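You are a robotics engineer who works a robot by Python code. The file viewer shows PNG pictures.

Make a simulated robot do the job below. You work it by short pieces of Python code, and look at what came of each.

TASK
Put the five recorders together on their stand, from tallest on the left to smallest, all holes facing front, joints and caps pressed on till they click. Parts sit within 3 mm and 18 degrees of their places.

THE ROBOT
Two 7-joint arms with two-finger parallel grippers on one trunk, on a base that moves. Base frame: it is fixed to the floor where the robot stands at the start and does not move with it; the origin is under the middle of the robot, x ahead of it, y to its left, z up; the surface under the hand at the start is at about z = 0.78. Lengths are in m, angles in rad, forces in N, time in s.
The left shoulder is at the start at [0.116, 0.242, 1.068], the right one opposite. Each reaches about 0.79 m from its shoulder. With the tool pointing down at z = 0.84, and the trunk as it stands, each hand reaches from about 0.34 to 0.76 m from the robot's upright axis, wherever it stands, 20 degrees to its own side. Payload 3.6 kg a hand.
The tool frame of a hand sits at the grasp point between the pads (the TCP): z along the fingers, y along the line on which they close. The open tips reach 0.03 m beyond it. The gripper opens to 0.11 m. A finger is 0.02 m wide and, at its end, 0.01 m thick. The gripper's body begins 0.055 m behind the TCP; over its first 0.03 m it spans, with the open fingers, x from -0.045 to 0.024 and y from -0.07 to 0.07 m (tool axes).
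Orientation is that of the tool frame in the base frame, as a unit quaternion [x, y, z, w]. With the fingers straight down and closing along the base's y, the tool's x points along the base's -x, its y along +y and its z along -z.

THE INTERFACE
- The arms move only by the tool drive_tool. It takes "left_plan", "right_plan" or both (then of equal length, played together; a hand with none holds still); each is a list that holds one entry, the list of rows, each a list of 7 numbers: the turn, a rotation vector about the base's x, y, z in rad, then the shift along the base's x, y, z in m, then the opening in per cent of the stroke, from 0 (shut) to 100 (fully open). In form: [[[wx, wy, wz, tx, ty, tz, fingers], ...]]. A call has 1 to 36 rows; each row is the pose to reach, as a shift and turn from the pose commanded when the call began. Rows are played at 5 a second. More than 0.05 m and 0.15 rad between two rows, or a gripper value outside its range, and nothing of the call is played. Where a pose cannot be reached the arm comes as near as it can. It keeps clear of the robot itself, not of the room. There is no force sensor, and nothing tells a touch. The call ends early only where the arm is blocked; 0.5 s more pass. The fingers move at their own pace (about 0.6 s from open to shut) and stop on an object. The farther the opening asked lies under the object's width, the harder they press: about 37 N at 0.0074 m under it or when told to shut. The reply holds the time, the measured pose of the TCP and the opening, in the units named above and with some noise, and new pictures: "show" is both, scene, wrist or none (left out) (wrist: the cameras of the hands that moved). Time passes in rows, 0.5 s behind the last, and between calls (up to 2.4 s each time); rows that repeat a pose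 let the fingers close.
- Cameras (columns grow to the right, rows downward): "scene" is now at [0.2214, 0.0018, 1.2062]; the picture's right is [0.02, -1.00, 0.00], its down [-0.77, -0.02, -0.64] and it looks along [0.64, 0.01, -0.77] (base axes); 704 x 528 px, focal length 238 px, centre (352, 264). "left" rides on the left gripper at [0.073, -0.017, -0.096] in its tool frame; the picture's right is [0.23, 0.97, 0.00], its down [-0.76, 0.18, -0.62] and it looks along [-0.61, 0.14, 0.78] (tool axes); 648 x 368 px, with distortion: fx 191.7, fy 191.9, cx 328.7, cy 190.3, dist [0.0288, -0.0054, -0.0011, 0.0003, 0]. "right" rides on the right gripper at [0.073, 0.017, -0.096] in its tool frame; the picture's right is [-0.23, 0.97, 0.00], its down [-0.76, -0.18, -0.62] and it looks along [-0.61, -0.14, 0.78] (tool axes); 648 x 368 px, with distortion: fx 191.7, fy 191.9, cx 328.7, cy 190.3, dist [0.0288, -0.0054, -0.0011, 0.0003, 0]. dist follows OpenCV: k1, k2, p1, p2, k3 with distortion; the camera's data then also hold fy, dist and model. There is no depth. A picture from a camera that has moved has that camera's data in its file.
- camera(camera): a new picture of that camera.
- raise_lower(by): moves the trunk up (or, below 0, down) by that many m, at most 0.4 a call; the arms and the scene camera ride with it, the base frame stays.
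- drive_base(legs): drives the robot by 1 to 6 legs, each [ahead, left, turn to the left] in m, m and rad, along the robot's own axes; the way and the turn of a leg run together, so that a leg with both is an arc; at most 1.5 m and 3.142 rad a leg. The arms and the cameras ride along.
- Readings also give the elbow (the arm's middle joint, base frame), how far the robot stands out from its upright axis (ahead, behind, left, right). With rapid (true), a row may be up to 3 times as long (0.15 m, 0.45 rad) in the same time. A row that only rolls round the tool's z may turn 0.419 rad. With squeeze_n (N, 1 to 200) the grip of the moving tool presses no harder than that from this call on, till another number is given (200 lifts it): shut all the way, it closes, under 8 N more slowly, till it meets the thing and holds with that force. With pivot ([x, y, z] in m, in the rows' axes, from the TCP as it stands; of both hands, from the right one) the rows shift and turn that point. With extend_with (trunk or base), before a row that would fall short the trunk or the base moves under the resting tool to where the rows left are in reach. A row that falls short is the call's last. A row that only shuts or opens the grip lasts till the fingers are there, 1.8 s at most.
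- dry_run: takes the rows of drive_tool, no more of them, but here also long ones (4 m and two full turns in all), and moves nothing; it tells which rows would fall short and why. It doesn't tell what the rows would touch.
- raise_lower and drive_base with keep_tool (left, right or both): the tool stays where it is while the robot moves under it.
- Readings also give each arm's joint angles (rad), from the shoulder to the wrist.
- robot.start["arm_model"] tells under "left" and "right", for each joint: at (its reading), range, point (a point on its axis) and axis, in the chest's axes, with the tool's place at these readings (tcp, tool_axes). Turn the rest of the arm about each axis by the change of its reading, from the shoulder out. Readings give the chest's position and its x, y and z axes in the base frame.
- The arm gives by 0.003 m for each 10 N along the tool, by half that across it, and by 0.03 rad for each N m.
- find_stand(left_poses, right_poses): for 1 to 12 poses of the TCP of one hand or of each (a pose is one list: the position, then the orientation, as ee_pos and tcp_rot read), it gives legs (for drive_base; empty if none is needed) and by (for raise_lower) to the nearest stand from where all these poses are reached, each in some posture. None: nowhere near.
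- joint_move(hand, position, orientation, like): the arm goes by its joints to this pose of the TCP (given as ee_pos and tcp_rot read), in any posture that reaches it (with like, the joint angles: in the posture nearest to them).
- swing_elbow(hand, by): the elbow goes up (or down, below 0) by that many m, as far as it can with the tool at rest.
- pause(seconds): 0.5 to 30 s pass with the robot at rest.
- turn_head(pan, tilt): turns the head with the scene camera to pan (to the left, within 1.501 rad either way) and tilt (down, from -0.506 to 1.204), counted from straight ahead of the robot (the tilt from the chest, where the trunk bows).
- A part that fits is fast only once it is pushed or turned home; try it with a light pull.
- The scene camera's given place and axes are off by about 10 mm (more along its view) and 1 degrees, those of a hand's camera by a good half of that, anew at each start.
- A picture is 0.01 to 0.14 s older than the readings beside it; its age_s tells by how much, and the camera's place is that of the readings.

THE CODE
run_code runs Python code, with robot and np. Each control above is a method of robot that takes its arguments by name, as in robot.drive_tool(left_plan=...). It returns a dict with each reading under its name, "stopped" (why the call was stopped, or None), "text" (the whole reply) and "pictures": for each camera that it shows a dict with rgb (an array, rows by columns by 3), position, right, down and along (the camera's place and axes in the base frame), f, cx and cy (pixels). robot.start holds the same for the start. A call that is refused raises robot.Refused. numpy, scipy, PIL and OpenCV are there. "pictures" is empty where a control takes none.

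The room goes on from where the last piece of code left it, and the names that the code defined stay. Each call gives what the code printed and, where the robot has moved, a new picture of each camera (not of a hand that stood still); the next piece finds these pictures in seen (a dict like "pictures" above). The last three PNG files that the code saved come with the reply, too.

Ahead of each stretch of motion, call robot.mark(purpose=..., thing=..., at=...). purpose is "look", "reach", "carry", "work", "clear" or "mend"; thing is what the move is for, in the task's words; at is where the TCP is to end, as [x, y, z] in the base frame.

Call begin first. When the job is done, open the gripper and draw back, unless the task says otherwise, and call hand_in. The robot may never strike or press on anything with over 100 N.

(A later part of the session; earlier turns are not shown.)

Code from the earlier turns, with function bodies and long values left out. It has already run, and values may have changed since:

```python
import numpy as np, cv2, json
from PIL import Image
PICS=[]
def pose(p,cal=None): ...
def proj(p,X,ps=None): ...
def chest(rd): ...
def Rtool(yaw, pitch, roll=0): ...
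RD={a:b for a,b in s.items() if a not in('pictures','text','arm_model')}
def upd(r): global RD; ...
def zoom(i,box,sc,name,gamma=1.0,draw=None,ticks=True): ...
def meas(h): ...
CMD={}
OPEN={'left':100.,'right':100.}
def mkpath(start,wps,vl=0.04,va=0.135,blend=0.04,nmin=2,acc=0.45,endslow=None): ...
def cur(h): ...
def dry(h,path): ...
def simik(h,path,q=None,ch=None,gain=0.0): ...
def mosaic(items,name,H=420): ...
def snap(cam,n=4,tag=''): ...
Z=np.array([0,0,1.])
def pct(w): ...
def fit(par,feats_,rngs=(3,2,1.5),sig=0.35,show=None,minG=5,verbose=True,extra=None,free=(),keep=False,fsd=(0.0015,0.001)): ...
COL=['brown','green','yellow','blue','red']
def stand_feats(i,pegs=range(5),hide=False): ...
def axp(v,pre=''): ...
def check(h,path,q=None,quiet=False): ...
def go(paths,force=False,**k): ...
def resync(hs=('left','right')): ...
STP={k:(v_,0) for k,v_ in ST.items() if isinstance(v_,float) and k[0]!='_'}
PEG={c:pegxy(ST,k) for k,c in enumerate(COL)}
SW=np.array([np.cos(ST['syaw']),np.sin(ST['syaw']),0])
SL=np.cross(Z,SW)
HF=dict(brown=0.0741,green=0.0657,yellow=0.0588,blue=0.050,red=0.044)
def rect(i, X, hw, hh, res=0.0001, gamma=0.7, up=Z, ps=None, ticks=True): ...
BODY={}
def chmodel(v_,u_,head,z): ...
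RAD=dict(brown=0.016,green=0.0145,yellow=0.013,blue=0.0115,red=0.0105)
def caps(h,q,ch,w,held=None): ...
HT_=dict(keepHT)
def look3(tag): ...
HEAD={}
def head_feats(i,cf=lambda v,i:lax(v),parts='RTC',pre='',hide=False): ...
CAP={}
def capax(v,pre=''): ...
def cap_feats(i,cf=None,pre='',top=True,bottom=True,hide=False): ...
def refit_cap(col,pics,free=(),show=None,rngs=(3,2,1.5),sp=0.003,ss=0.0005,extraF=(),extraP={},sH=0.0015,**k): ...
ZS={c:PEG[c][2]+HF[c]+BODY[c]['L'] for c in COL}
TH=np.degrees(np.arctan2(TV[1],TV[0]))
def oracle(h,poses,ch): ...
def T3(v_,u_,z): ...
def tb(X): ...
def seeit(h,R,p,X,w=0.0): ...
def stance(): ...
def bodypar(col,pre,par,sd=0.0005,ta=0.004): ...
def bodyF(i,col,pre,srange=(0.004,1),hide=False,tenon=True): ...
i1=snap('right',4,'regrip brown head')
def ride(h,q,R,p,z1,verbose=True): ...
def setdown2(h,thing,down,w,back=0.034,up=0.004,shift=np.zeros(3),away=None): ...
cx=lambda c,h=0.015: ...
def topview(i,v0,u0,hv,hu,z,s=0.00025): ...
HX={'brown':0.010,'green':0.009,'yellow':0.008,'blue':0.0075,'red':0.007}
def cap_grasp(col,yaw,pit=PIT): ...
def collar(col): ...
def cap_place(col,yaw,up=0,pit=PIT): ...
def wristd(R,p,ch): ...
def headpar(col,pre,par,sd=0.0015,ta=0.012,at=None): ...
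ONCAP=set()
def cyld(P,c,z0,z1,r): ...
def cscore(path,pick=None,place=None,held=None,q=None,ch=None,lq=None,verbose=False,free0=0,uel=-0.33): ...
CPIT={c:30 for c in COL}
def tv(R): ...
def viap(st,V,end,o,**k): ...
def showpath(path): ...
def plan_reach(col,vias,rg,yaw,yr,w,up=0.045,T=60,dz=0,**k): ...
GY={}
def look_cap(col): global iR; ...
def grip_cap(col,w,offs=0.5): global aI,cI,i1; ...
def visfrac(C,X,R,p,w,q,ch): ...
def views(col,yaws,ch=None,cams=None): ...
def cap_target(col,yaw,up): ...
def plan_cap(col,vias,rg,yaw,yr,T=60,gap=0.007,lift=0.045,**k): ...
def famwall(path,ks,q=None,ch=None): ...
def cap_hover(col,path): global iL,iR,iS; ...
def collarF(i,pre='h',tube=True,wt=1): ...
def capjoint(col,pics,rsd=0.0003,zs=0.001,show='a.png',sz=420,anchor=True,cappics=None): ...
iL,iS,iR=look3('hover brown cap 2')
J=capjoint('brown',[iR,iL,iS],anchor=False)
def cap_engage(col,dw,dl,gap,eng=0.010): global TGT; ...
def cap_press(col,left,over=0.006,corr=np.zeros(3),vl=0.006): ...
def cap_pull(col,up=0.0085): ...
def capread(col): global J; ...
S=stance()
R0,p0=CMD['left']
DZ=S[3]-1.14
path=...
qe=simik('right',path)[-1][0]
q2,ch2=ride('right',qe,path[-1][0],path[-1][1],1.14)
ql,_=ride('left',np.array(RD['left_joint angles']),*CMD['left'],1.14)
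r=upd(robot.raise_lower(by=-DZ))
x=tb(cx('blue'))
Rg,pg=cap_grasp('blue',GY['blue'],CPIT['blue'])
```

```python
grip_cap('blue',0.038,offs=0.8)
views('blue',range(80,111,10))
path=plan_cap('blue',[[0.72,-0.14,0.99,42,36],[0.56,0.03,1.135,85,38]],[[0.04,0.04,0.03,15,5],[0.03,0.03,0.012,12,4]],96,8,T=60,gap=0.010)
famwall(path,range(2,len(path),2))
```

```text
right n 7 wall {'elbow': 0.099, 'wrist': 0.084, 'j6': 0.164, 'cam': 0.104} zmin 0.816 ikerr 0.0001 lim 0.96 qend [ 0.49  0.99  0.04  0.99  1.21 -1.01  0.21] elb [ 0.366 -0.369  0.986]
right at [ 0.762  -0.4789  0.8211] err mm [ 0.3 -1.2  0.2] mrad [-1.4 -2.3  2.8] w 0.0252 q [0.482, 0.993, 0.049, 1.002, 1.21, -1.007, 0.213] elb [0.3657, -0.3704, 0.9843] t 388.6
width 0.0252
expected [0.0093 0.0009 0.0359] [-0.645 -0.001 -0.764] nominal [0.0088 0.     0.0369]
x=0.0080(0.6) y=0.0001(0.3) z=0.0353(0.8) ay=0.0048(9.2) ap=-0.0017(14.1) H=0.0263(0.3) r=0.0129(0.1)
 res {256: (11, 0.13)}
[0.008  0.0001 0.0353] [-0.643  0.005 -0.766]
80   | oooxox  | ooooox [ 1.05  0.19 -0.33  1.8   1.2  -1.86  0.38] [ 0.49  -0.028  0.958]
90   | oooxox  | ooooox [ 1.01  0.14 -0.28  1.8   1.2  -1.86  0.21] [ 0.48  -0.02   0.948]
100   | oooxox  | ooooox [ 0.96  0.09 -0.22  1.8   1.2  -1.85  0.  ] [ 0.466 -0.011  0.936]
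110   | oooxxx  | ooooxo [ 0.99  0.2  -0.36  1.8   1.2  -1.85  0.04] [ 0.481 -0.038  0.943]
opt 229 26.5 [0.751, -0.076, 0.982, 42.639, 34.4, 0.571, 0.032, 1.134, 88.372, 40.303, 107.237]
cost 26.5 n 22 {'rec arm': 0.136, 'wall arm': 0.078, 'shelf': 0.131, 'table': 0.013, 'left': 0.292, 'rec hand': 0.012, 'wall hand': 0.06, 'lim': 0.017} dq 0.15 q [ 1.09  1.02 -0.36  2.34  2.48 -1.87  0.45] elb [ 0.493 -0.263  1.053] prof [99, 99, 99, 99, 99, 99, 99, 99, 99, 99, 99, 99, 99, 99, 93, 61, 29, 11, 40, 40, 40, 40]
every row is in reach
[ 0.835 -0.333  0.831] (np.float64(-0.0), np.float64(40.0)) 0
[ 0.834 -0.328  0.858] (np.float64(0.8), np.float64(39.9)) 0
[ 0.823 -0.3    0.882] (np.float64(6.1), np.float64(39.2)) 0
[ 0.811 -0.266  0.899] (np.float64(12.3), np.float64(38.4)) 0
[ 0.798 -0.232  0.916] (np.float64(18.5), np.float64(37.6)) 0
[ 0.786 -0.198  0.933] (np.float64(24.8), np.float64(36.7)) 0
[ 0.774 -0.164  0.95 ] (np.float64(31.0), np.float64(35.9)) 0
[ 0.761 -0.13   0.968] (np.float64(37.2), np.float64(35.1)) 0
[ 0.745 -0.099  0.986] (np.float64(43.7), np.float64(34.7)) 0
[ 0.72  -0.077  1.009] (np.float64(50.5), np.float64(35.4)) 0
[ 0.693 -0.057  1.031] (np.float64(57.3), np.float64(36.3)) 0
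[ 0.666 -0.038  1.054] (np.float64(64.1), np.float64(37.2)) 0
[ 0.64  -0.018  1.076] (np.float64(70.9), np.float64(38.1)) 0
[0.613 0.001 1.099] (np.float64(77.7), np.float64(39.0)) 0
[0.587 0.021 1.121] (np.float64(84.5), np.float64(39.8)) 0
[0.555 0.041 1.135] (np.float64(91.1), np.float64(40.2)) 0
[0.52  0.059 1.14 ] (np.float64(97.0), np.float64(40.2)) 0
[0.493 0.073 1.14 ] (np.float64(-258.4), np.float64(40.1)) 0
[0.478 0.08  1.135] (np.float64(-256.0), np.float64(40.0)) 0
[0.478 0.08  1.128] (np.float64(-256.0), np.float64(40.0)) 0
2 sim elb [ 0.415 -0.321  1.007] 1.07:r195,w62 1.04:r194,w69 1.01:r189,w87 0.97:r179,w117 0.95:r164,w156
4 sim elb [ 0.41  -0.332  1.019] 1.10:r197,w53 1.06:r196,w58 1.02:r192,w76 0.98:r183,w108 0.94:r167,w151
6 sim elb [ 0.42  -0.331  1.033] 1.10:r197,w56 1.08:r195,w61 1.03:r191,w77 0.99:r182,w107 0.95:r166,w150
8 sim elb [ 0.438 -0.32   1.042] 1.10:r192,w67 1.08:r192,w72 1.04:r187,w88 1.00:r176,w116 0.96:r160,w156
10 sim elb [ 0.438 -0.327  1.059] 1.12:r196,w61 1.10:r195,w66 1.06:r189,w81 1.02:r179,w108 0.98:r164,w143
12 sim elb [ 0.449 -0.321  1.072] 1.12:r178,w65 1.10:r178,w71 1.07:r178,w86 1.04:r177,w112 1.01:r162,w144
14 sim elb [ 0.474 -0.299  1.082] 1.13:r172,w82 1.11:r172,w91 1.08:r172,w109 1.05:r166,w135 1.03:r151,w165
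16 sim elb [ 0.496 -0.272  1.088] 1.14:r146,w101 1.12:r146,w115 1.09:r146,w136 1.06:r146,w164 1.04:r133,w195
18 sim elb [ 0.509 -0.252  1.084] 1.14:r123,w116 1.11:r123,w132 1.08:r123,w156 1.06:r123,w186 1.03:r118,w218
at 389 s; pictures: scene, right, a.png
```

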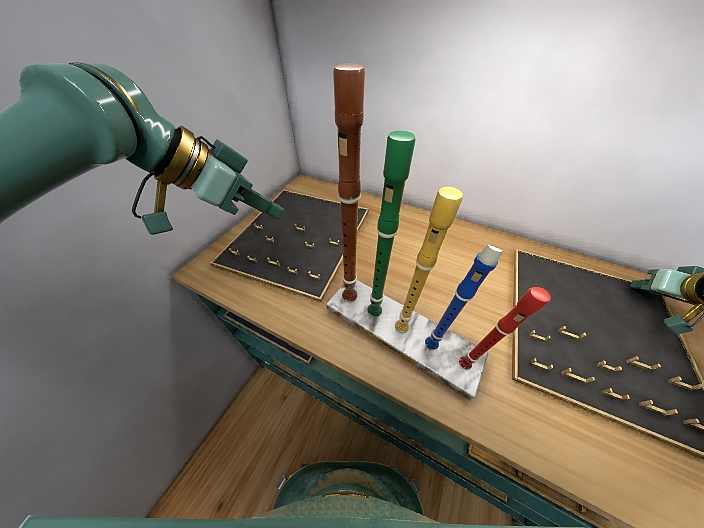

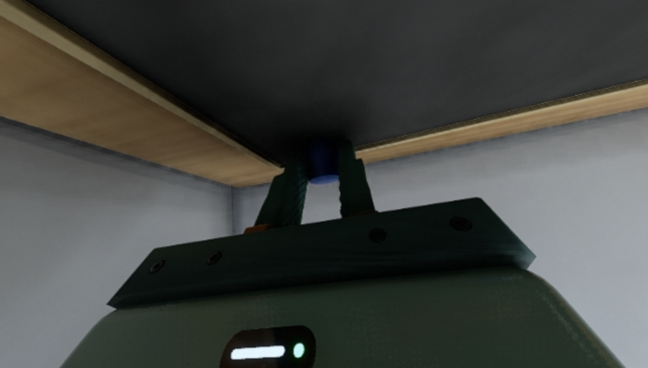

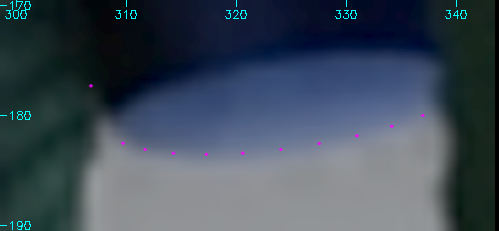

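```python
cap_hover('blue',path)
mosaic([zoom(i1,(295,115,350,195),6,None,0.5),zoom(iR,(295,115,350,195),6,None,0.7)],'c.png')
capread('blue')
```

```text
right n 20 wall {'elbow': 0.075, 'wrist': 0.085, 'j6': 0.166, 'cam': 0.105} zmin 0.826 ikerr 0.0002 lim 0.23 qend [ 1.27  1.01 -0.42  2.28  2.59 -1.93  0.53] elb [ 0.453 -0.341  1.08 ]
right at [ 0.4867 -0.0076  1.1287] err mm [ 1.6 -0.2  0.7] mrad [ 6.3 -2.9 -0.6] w 0.0252 q [1.272, 1.011, -0.424, 2.283, 2.578, -1.918, 0.525] elb [0.4504, -0.3408, 1.0805] t 393.1
[259, 260, 261]
cap-tip w,l,z [ 3.21 -0.41  8.06] | rt,near [3.04 1.12] tilt cap [ -0.4 -11.4] head [-7.7  3.5]
 collar-peg [ 0.27 -0.33  0.78] inhand [ 0.0078 -0.0003  0.0347] r {'hrc': np.float64(12.21), 'hrb': np.float64(10.08), 'hrt': np.float64(10.5), 'cr': np.float64(12.89), 'cH': np.float64(26.4)}
 pert {261: [-0.3, 3.4, -0.4, 0.9, -0.7, -2.6], 259: [2.9, -4.0, -0.2, -0.2, 0.5, -0.5], 260: [-2.7, 2.0, -0.3, -1.0, 0.1, 0.5]}
261 rt.SW 0.975 rt.SL 0.223 D 0.134
   z  -41.0  centre   0.27  half  10.56   g  66  35
   z  -30.8  centre   0.22  half  10.66   g  64  33
   z   -5.5  centre  -0.18  half  12.29   g  68  34
   z   -3.4  centre  -1.38  half  10.94   g  67  45
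   z   -2.1  centre  -1.18  half  11.14   g  64  61
   z    2.7  centre  -0.78  half  10.89   g  42  86
   z    4.8  centre  -0.58  half  10.69   g  12  97
   z    6.8  centre   0.12  half   9.89   g  16  96
   z   34.6  centre   3.60  half  13.27   g  15  66
   z   36.6  centre   3.47  half  13.25   g  18  49
   z   38.6  centre   3.50  half  12.97   g  18  17
   z   40.6  centre   1.62  half  10.60   g  17   6
259 rt.SW -0.876 rt.SL -0.482 D 0.397
   z  -41.0  centre  -0.30  half  10.28   g  54  72
   z  -30.8  centre   0.02  half  10.46   g  55  53
   z   -5.5  centre   0.10  half  12.27   g  59  86
   z   -3.4  centre   0.15  half  12.27   g  58  86
   z   -2.1  centre   0.15  half  12.27   g  53  78
   z    2.7  centre   0.77  half   9.19   g  24  31
   z    4.8  centre   0.75  half   9.06   g  21  21
   z    6.8  centre   0.97  half   8.84   g  17  14
   z   34.6  centre  -1.90  half  12.32   g  21  88
   z   36.6  centre  -2.65  half  12.87   g  41  68
   z   38.6  centre  -1.98  half  13.60   g  48  36
   z   40.6  centre  -3.28  half  12.20   g  39  11
at 393 s; pictures: scene, right, c.png, a.png, b.png
```

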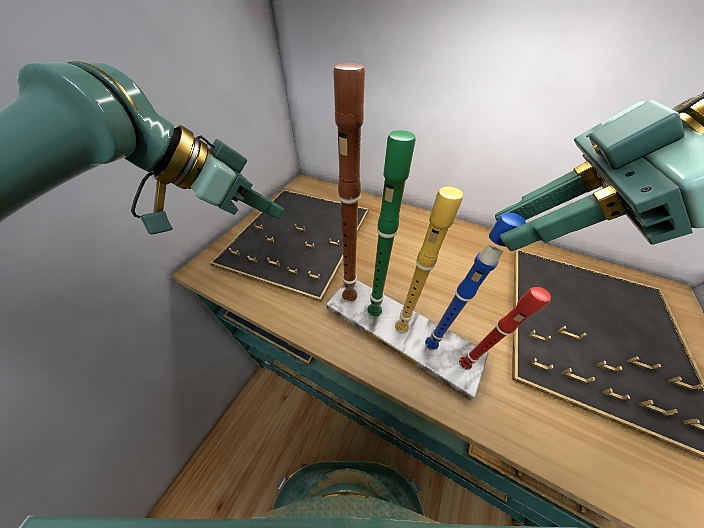

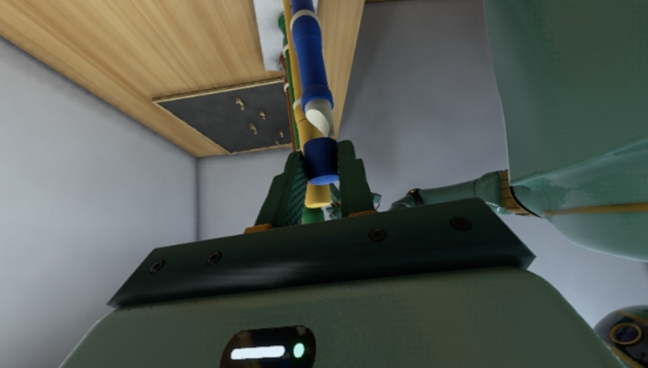

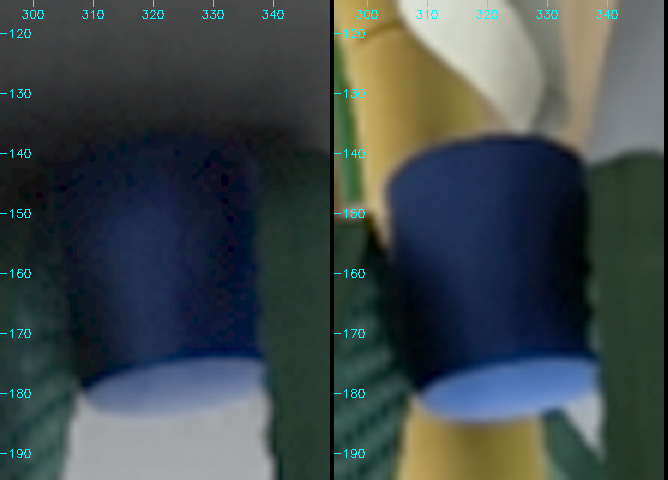

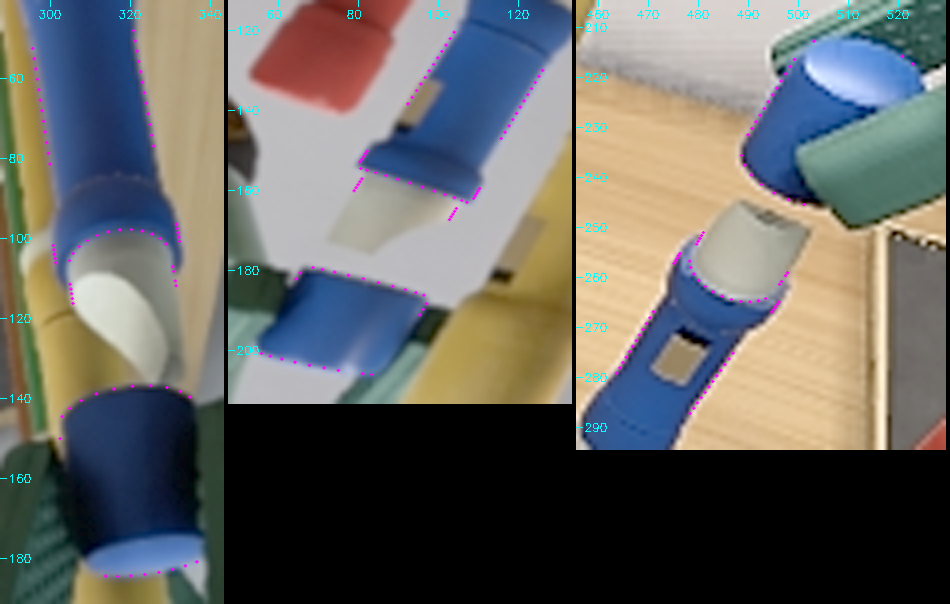

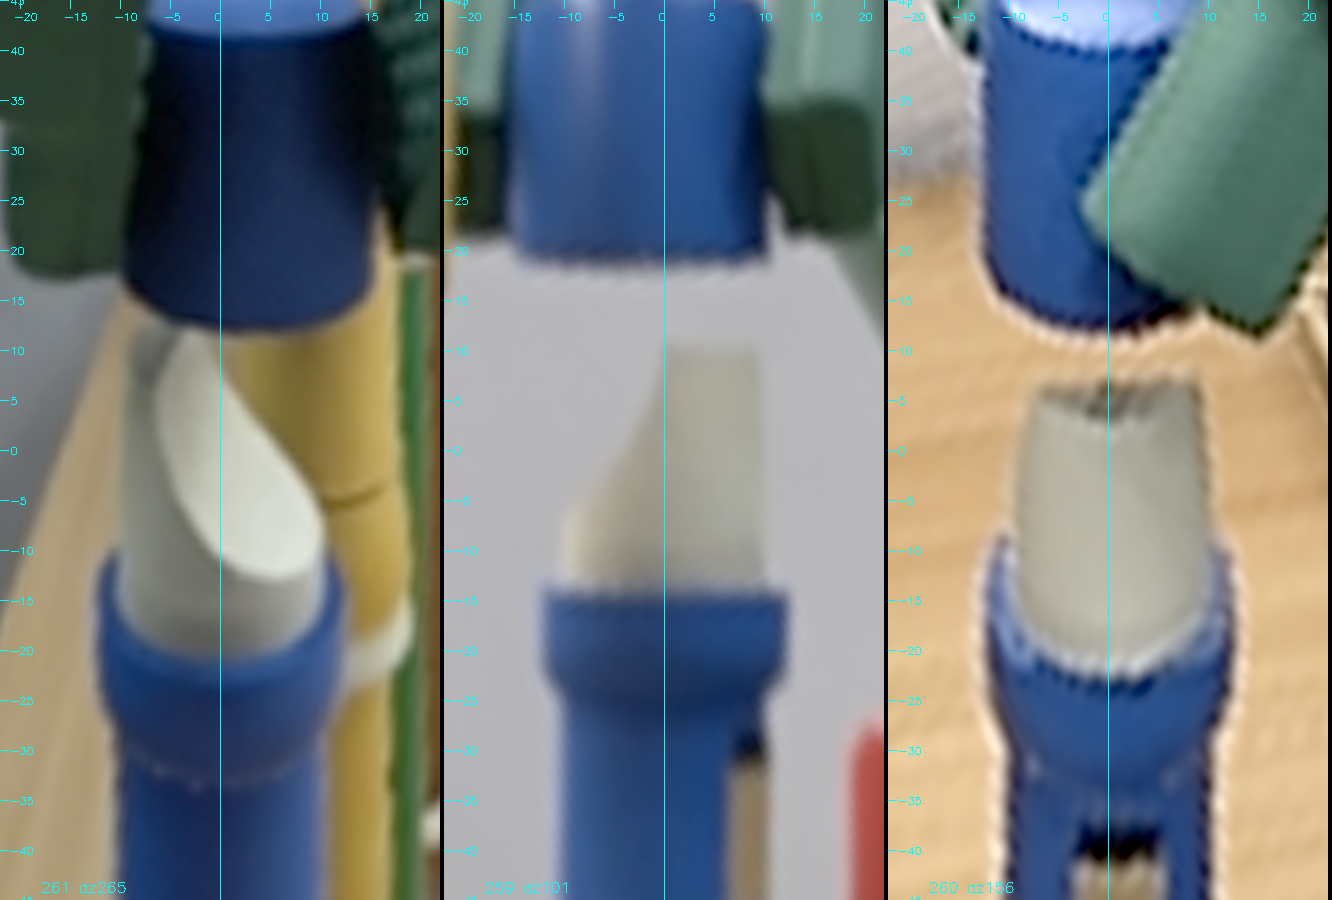

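```python
j,k=cap_engage('blue',0.0032,-0.00025,0.0082,eng=0.008)
s_=snap('scene',4,'engage'); PICS[s_]['fix']=pose(PICS[iS])
mosaic([rect(i,J['C']+Z*0.014,0.022,0.04,0.0001) for i in(k,j,s_)],'b.png')
```

```text
right n 7 wall {'elbow': 0.15, 'wrist': 0.38, 'j6': 0.311, 'cam': 0.396} zmin 1.004 ikerr 0.0000 lim 0.19 qend [ 1.2   1.02 -0.4   2.32  2.54 -1.89  0.5 ] elb [ 0.446 -0.344  1.069]
right at [ 0.4832 -0.0053  1.1125] err mm [1.  0.8 0.8] mrad [ 5.8 -0.9 -1.5] w 0.0252 q [1.197, 1.019, -0.403, 2.321, 2.525, -1.883, 0.497] elb [0.4475, -0.3425, 1.0675] t 394.9
at 395 s; pictures: scene, right, b.png
```

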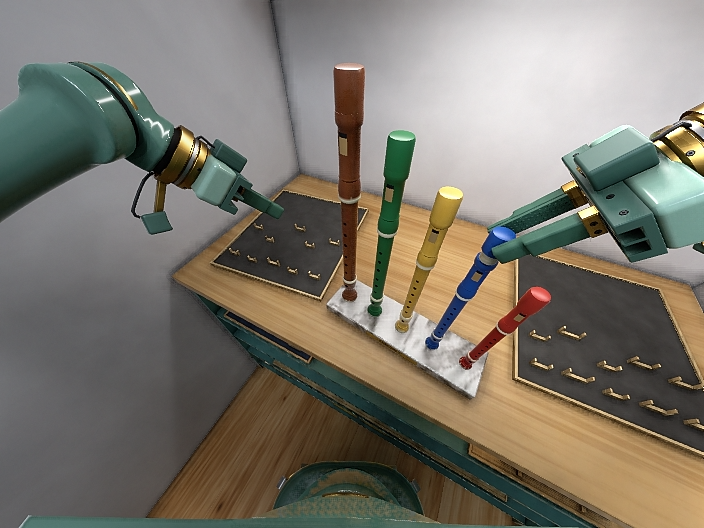

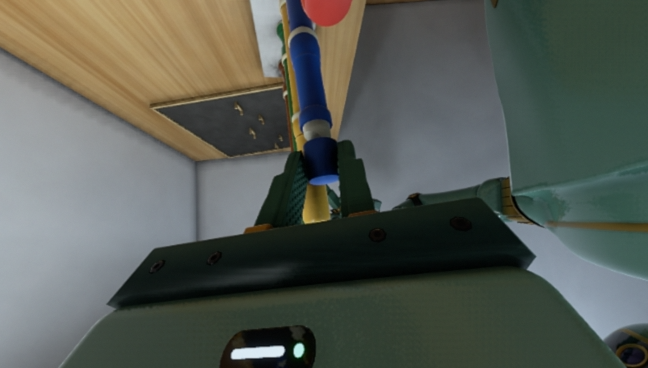

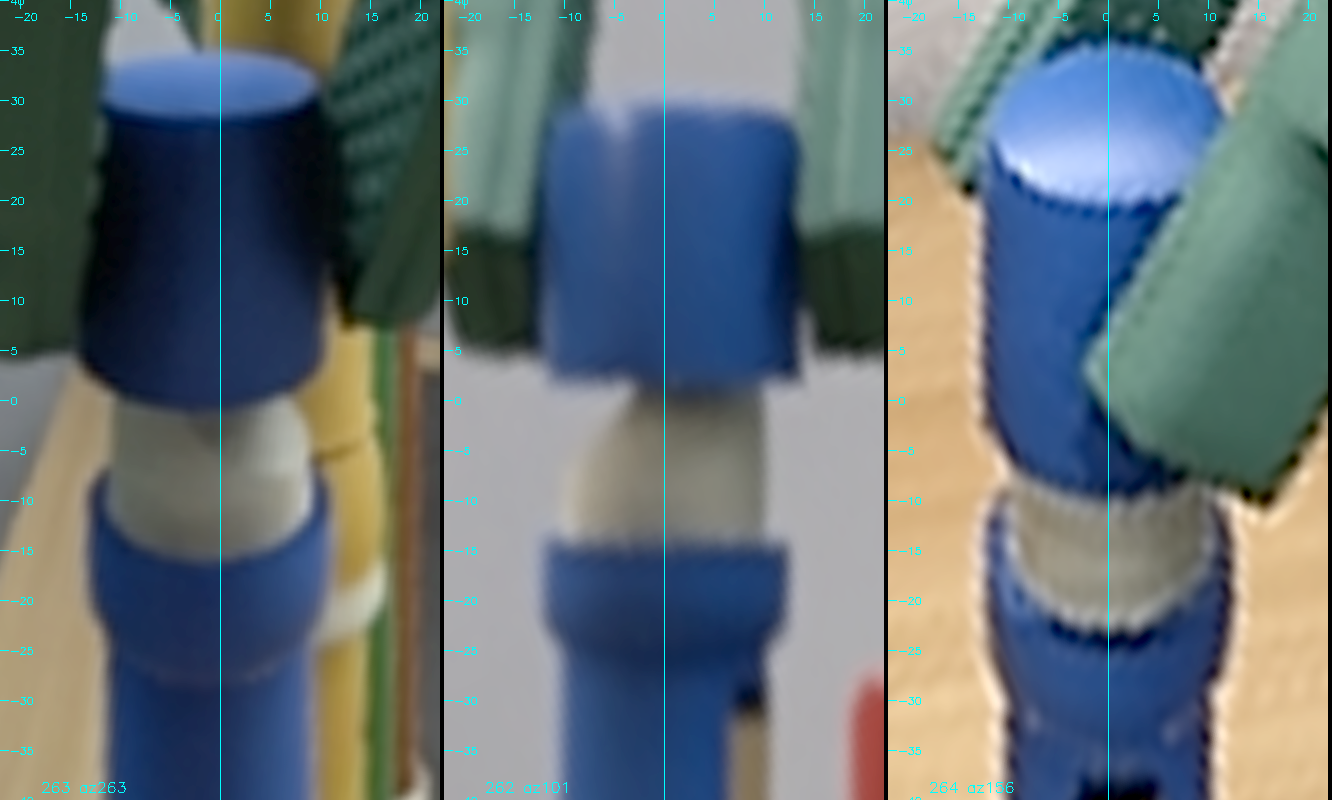

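```python
j,k=cap_press('blue',0.016,over=0.0072,corr=SW*0.0005); Image.open('b.png').save('a.png')
e=meas('right')[1][2]-CMD['right'][1][2]; print('give',e)
cap_pull('blue',max(e,0.003)+0.0035)
```

```text
right n 7 wall {'elbow': 0.143, 'wrist': 0.38, 'j6': 0.313, 'cam': 0.397} zmin 0.989 ikerr 0.0001 lim 0.16 qend [ 1.1   1.03 -0.37  2.35  2.47 -1.86  0.45] elb [ 0.437 -0.349  1.054]
right at [ 0.4831 -0.0082  1.0962] err mm [ 0.5 -1.9  7.7] mrad [19.8 -5.9 -4.6] w 0.0252 q [1.093, 1.037, -0.358, 2.346, 2.471, -1.838, 0.436] elb [0.4355, -0.3534, 1.0567] t 396.5
give 0.0076750016636126794
right at [ 0.4835 -0.0072  1.0992] err mm [ 0.9 -1.  -0.5] mrad [ 4.7 -1.5 -2.4] w 0.0252 q [1.143, 1.031, -0.391, 2.339, 2.491, -1.857, 0.463] elb [0.4425, -0.3518, 1.0636] t 397.4
ring rise (np.float64(2.4), 0.99) collar rise (np.float64(2.2), 1.0) top rise (np.float64(2.7), 1.0)
at 397 s; pictures: scene, right, a.png, b.png
```

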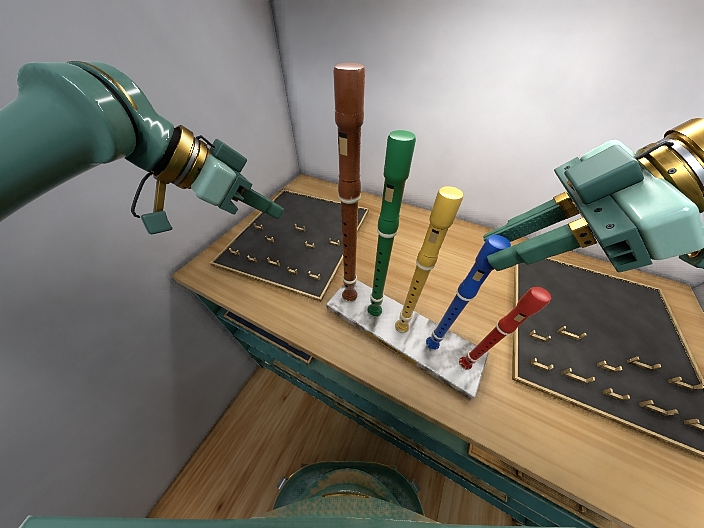

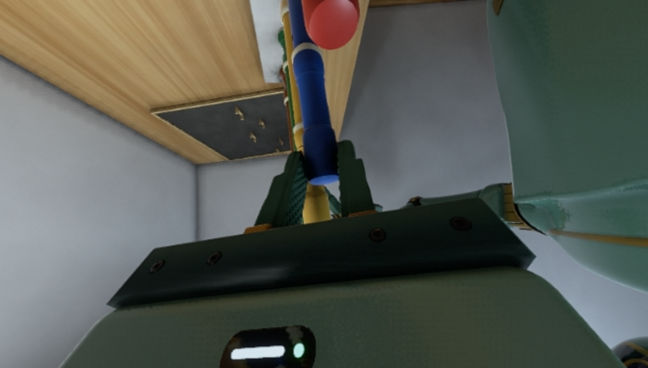

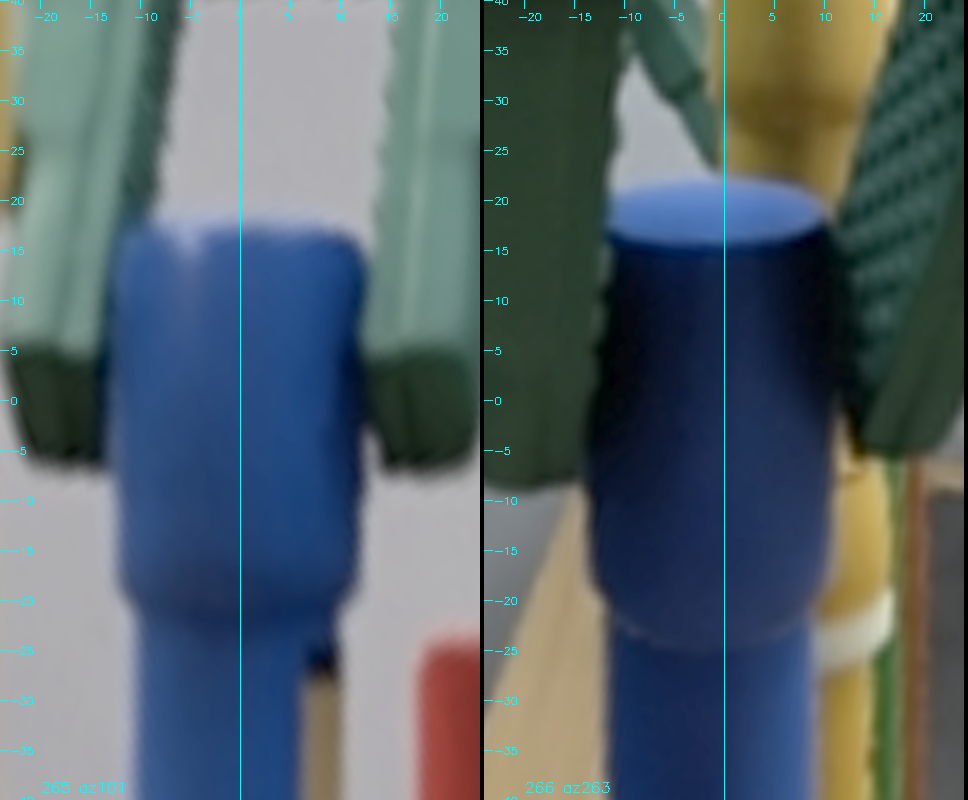

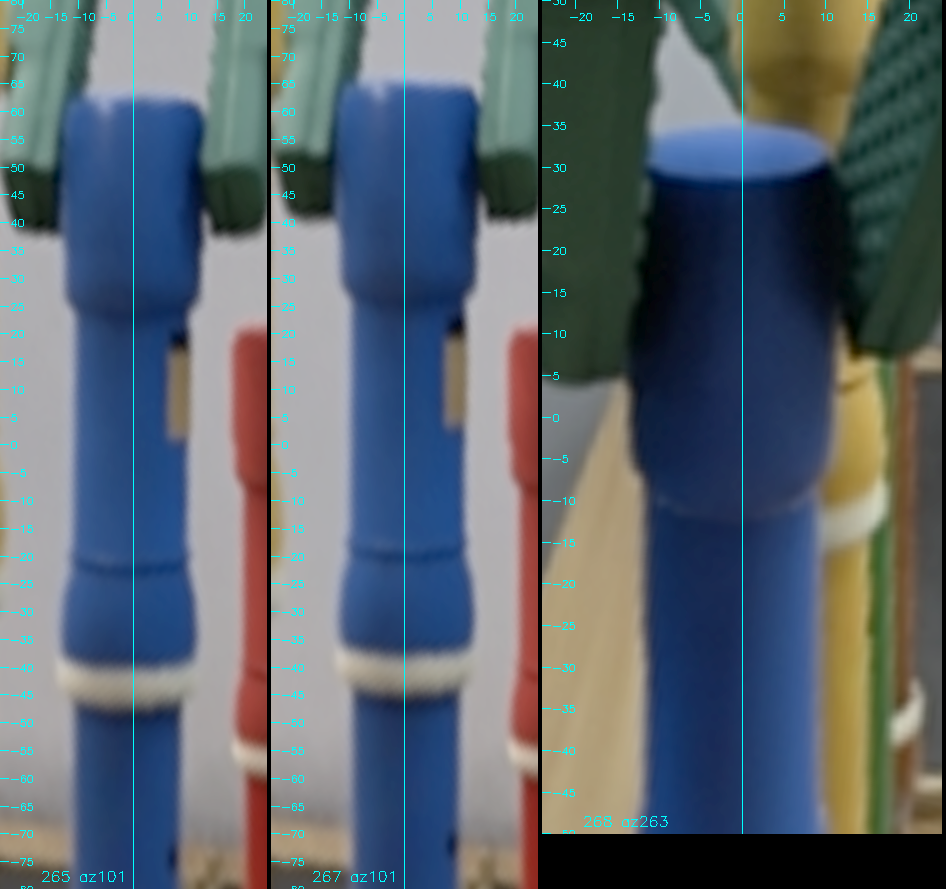

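```python
HT_['blue']=collar('blue')[2]+0.0265-PEG['blue'][2]; RAD['blue']=0.0135
R0,p0=CMD['right']; pa=p0-Z*0.0035; w=pct(0.040)
e1=pa-R0[:,2]*0.03+Z*0.014; e2=T3(0.56,-0.04,1.16); R2=Rtool(TH+95,40)
rp=[(R0,p0-Z*0.002,0),(R0,pa,0),(R0,pa,0),(R0,pa,w)]+mkpath((R0,pa,w),[(R0,e1,w),(R2,e2,pct(0.06))],acc=0.4,blend=0.015,endslow=0.5)
cscore(rp[3:],place='blue',verbose=True); print(dry('right',rp)); showpath(rp)
RL,pL=CMD['left']; eL=pL-RL[:,2]*0.02+Z*0.0
lp=[(RL,pL,OPEN['left'])]*4+mkpath((RL,pL,OPEN['left']),[(RL,eL,pct(0.06))],vl=0.006)
print(len(lp),len(rp),check('left',lp),dry('left',lp))
print(min(cyld(np.linspace(a,b,6),PEG['brown'],0.78,1.225,0.017).min()-r for a,b,r in caps('left',simik('left',lp)[-1][0],chest(RD),0.06).values()))
```

```text
cost 26.4 n 8 {'rec arm': 0.141, 'wall arm': 0.072, 'shelf': 0.112, 'table': 0.187, 'left': 0.292, 'rec hand': 0.013, 'wall hand': 0.218, 'lim': 0.005} dq 0.09 q [ 1.08  1.37 -0.2   2.    2.81 -2.02  0.22] elb [ 0.438 -0.339  1.119] prof [42, 45, 12, 36, 63, 89, 99, 99]
every row is in reach
[0.476 0.081 1.098] (np.float64(-256.0), np.float64(40.0)) 0
[0.476 0.081 1.096] (np.float64(-256.0), np.float64(40.0)) 0
[0.476 0.081 1.096] (np.float64(-256.0), np.float64(40.0)) 0
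[0.476 0.081 1.096] (np.float64(-256.0), np.float64(40.0)) 36
[0.477 0.077 1.103] (np.float64(-256.0), np.float64(40.0)) 36
[0.479 0.068 1.121] (np.float64(-256.0), np.float64(40.0)) 36
[0.494 0.044 1.138] (np.float64(-257.5), np.float64(40.0)) 39
[0.517 0.016 1.145] (np.float64(99.9), np.float64(40.0)) 45
[ 0.539 -0.013  1.153] (np.float64(97.4), np.float64(40.0)) 50
[ 0.555 -0.033  1.158] (np.float64(95.6), np.float64(40.0)) 53
[ 0.56 -0.04  1.16] (np.float64(95.0), np.float64(40.0)) 55
left n 10 wall {'elbow': 0.05, 'wrist': 0.198, 'j6': 0.229, 'cam': 0.231} zmin 1.037 ikerr 0.0000 lim 0.44 qend [ 1.55  0.96 -1.06  2.07  2.03 -1.46  0.66] elb [0.219 0.613 1.111]
10 11 True every row is in reach
0.08968519329899924
at 397 s; pictures: scene
```

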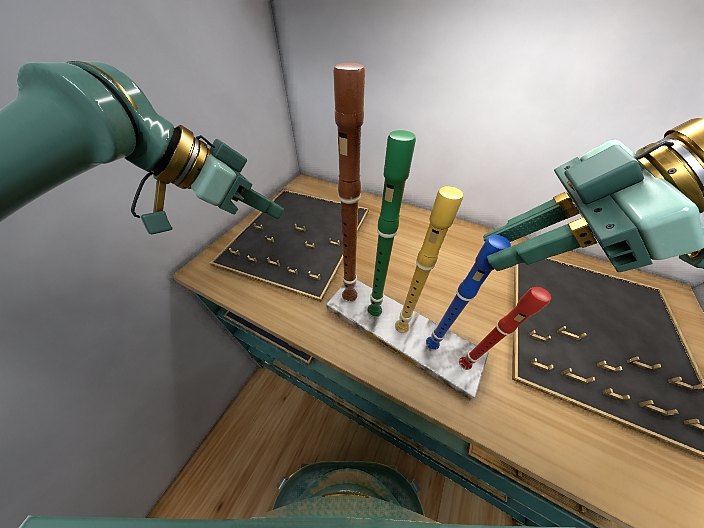

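```python
e2=T3(0.57,-0.04,1.14); R2=Rtool(TH+82,38)
rp=[(R0,p0-Z*0.002,0),(R0,pa,0),(R0,pa,0),(R0,pa,w)]+mkpath((R0,pa,w),[(R0,e1,w),(R2,e2,pct(0.06))],acc=0.4,blend=0.015,endslow=0.5)
c=cscore(rp[3:],place='blue',verbose=True); assert c<25
lp=[(RL,pL,OPEN['left'])]*4+[(RL,pL,pct(0.06)*f) for f in(0.34,0.67,1)]
robot.mark(purpose='clear',thing='blue cap',at=[float(a) for a in e2])
go({'right':rp,'left':lp}); ONCAP.add('blue')
iL,iS,iR=look3('final')
Image.fromarray(zoom(iS,(300,40,580,410),3,None,0.8)).save('a.png'); Image.fromarray(zoom(iL,(40,0,360,300),3,None,0.7)).save('b.png')
```

```text
cost 9.9 n 8 {'rec arm': 0.141, 'wall arm': 0.055, 'shelf': 0.135, 'table': 0.187, 'left': 0.292, 'rec hand': 0.013, 'wall hand': 0.238, 'lim': 0.018} dq 0.11 q [ 0.88  1.47 -0.09  2.09  2.6  -1.8   0.27] elb [ 0.416 -0.356  1.132] prof [42, 45, 13, 34, 57, 78, 93, 99]
right n 11 wall {'elbow': 0.052, 'wrist': 0.262, 'j6': 0.234, 'cam': 0.275} zmin 0.996 ikerr 0.0001 lim 0.18 qend [ 0.88  1.47 -0.09  2.09  2.6  -1.8   0.27] elb [ 0.345 -0.425  1.132]
left n 7 wall {'elbow': 0.053, 'wrist': 0.205, 'j6': 0.236, 'cam': 0.238} zmin 1.037 ikerr 0.0000 lim 0.45 qend [ 1.52  0.92 -1.07  2.06  1.96 -1.43  0.66] elb [0.228 0.607 1.102]
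right at [ 0.5538 -0.1427  1.1405] err mm [ 0.3 -0.7  0.5] mrad [ 7.1 -4.3  0.9] w 0.059 q [0.778, 1.452, 0.017, 2.098, 2.595, -1.815, 0.279] elb [0.3461, -0.4223, 1.1261] t 400.1
left at [0.5188 0.3379 1.0504] err mm [ 0.9 -0.7 -1.4] mrad [-2.2  2.9 -0.8] w 0.0594 q [1.515, 0.922, -1.075, 2.061, 1.963, -1.428, 0.663] elb [0.2303, 0.6087, 1.1017] t 400.1
[269, 270, 271]
at 400 s; pictures: scene, right, left, a.png, b.png
```

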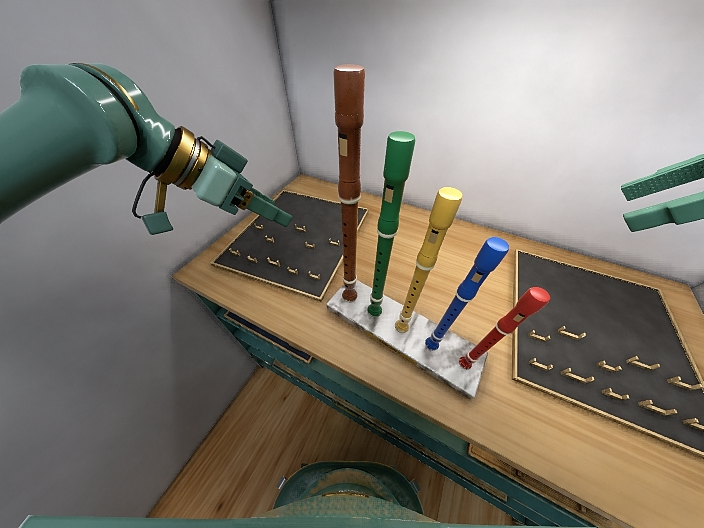

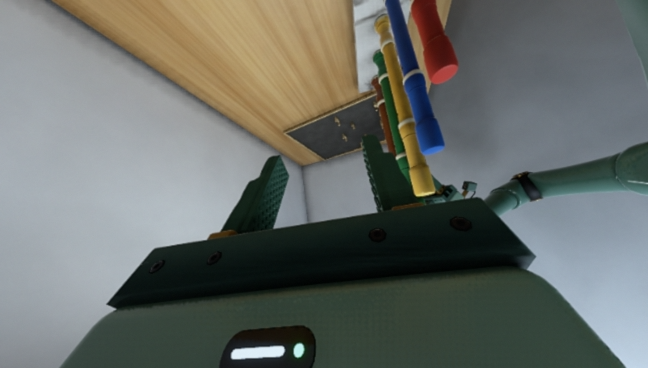

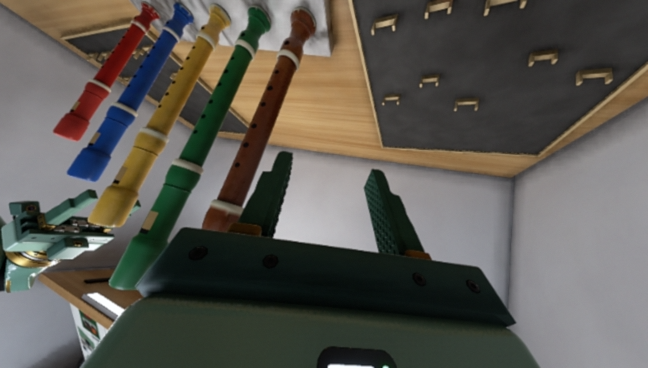

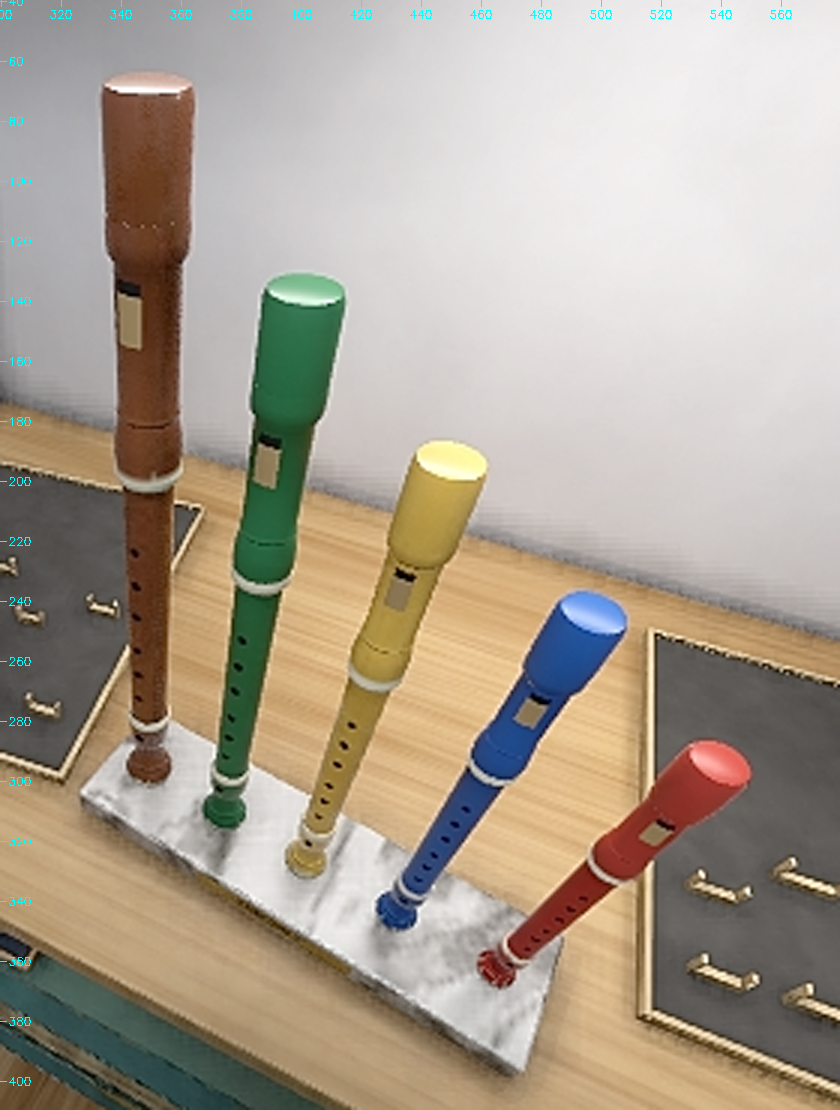

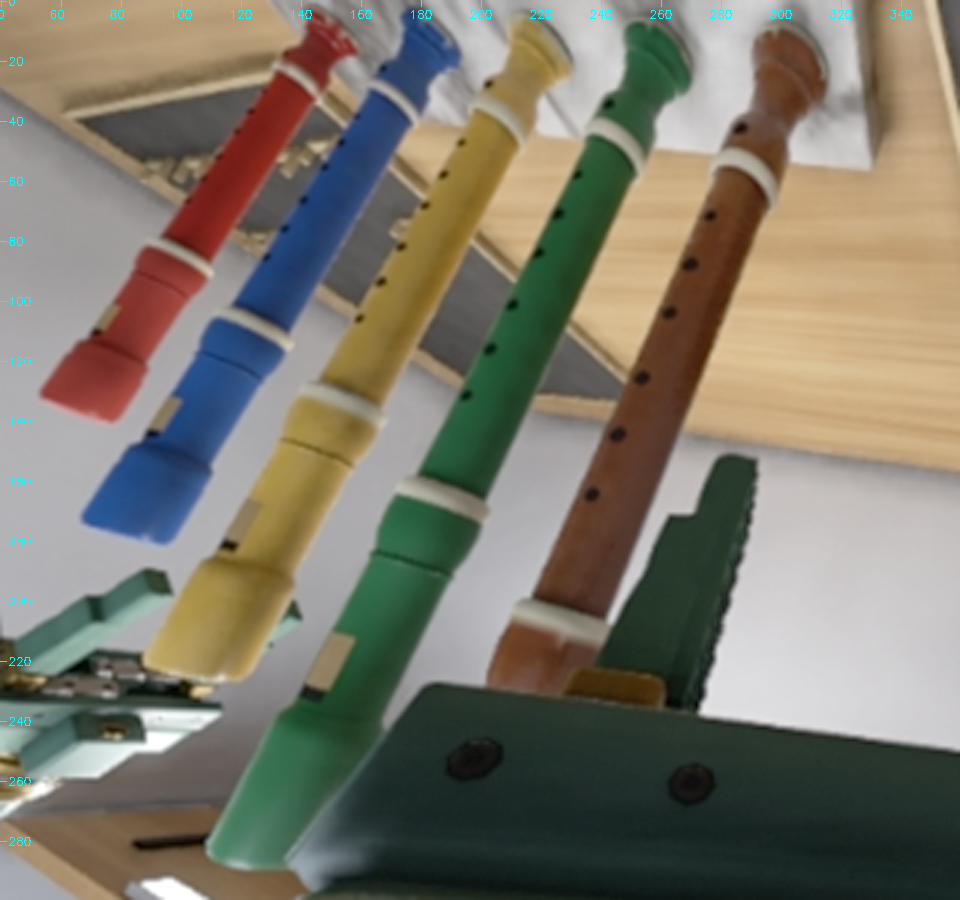

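```python
pics=[iL,iS,iR]; par={k:(STP[k][0],0) for k in STP}; F=[]
for i in pics[:2]: F+=stand_feats(i,[],True)
for col in COL:
    b=col[:2]; bodypar(col,b,par,0.0008,0.012); headpar(col,'h'+b,par,0.003); T=collar(col)
    par.update({'c'+b+'x':(T[0],0.003),'c'+b+'y':(T[1],0.003),'c'+b+'z':(T[2],0.002),'c'+b+'H':(CAP[col]['H'],0),'c'+b+'r':(CAP[col]['r']-0.0002,0.0003)}); par[b+'z']=(par[b+'z'][0],0.002); par['h'+b+'z']=(ZS[col],0.002)
    for i in pics[:2]: F+=bodyF(i,col,b,tenon=False)+head_feats(i,lambda v,i,b=b:axp(v,'h'+b),'RT','h'+b)+cap_feats(i,lambda v,i,b=b:capax(v,'c'+b),'c'+b,bottom=False)
def ex_(v):
    out=[]
    for col in COL:
        b=col[:2]; c,a=axp(v,b); h,ah=axp(v,'h'+b); out+=list((c+a*BODY[col]['L']-h)/np.array([0.0004,0.0004,0.001]))+list((h+ah*HEAD[col]['Lc']-capax(v,'c'+b)[0])[:2]/0.0005)
    return np.array(out)
vF=fit(par,F,free=tuple(pics[:2]),keep=True,fsd=(0.004,0.002),verbose=False,rngs=(4,3,2,1.5),show=('a.png',600),extra=ex_)
for col in COL:
    b=col[:2]; f=lambda X,z:'(%4.1f %4.1f %4.1f)'%((X-PEG[col])@SW*1000,(X-PEG[col])@SL*1000,(X[2]-z)*1000)
    print('%-7s'%col,'body foot',f(axp(vF,b)[0],PEG[col][2]+HF[col]),'head socket',f(axp(vF,'h'+b)[0],ZS[col]),'cap',f(capax(vF,'c'+b)[0],ZS[col]+HEAD[col]['Lc']))
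def unwrapall(col,i,res=0.0004):
    b=col[:2]; c,a=axp(vF,b); h,ah=axp(vF,'h'+b); B=BODY[col]; H=HEAD[col]; zs=np.arange(ZS[col]+H['Lc']*0.95,PEG[col][2]+HF[col]*0.45,-res); th=np.radians(np.arange(-70,70,0.7))
    C=np.where((zs>h[2])[:,None],h+ah*(zs-h[2])[:,None],c+a*(zs-c[2])[:,None]); r=np.where(zs>h[2],H['rt'],B['r0']+(B['r1']-B['r0'])*np.clip((zs-c[2])/B['L'],0,1))
    X=C[:,None]+r[:,None,None]*(-np.cos(th)[None,:,None]*SW-np.sin(th)[None,:,None]*SL); m=proj(PICS[i],X).astype(np.float32)
    im=np.ascontiguousarray((255*(cv2.remap(PICS[i]['rgb'],m[...,0],m[...,1],cv2.INTER_CUBIC)/255.)**0.7).astype(np.uint8))
    for t in(-18,0,18): x=int((t+70)/0.7); im[::(1 if t else 4),x]=(0,255,255)
    return im
mosaic([unwrapall(c,iS) for c in COL],'b.png'); mosaic([unwrapall(c,iL) for c in COL],'c.png')
```

```text
brown   body foot ( 2.1  3.1  1.8) head socket ( 2.8  2.9  1.9) cap ( 2.4  2.4 -0.0)
green   body foot ( 0.8  0.7  1.0) head socket ( 1.3  0.3  0.6) cap ( 1.2 -0.0  2.5)
yellow  body foot ( 0.4 -0.3 -1.3) head socket ( 1.0 -1.0 -1.9) cap ( 0.9 -1.1  0.9)
blue    body foot ( 0.7 -1.3  1.7) head socket ( 0.6 -2.0  1.9) cap ( 0.0 -2.4  4.8)
red     body foot ( 0.9 -1.9 -0.1) head socket ( 0.5 -2.4 -0.2) cap (-0.3 -1.5  0.8)
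at 400 s; pictures: a.png, b.png, c.png
```

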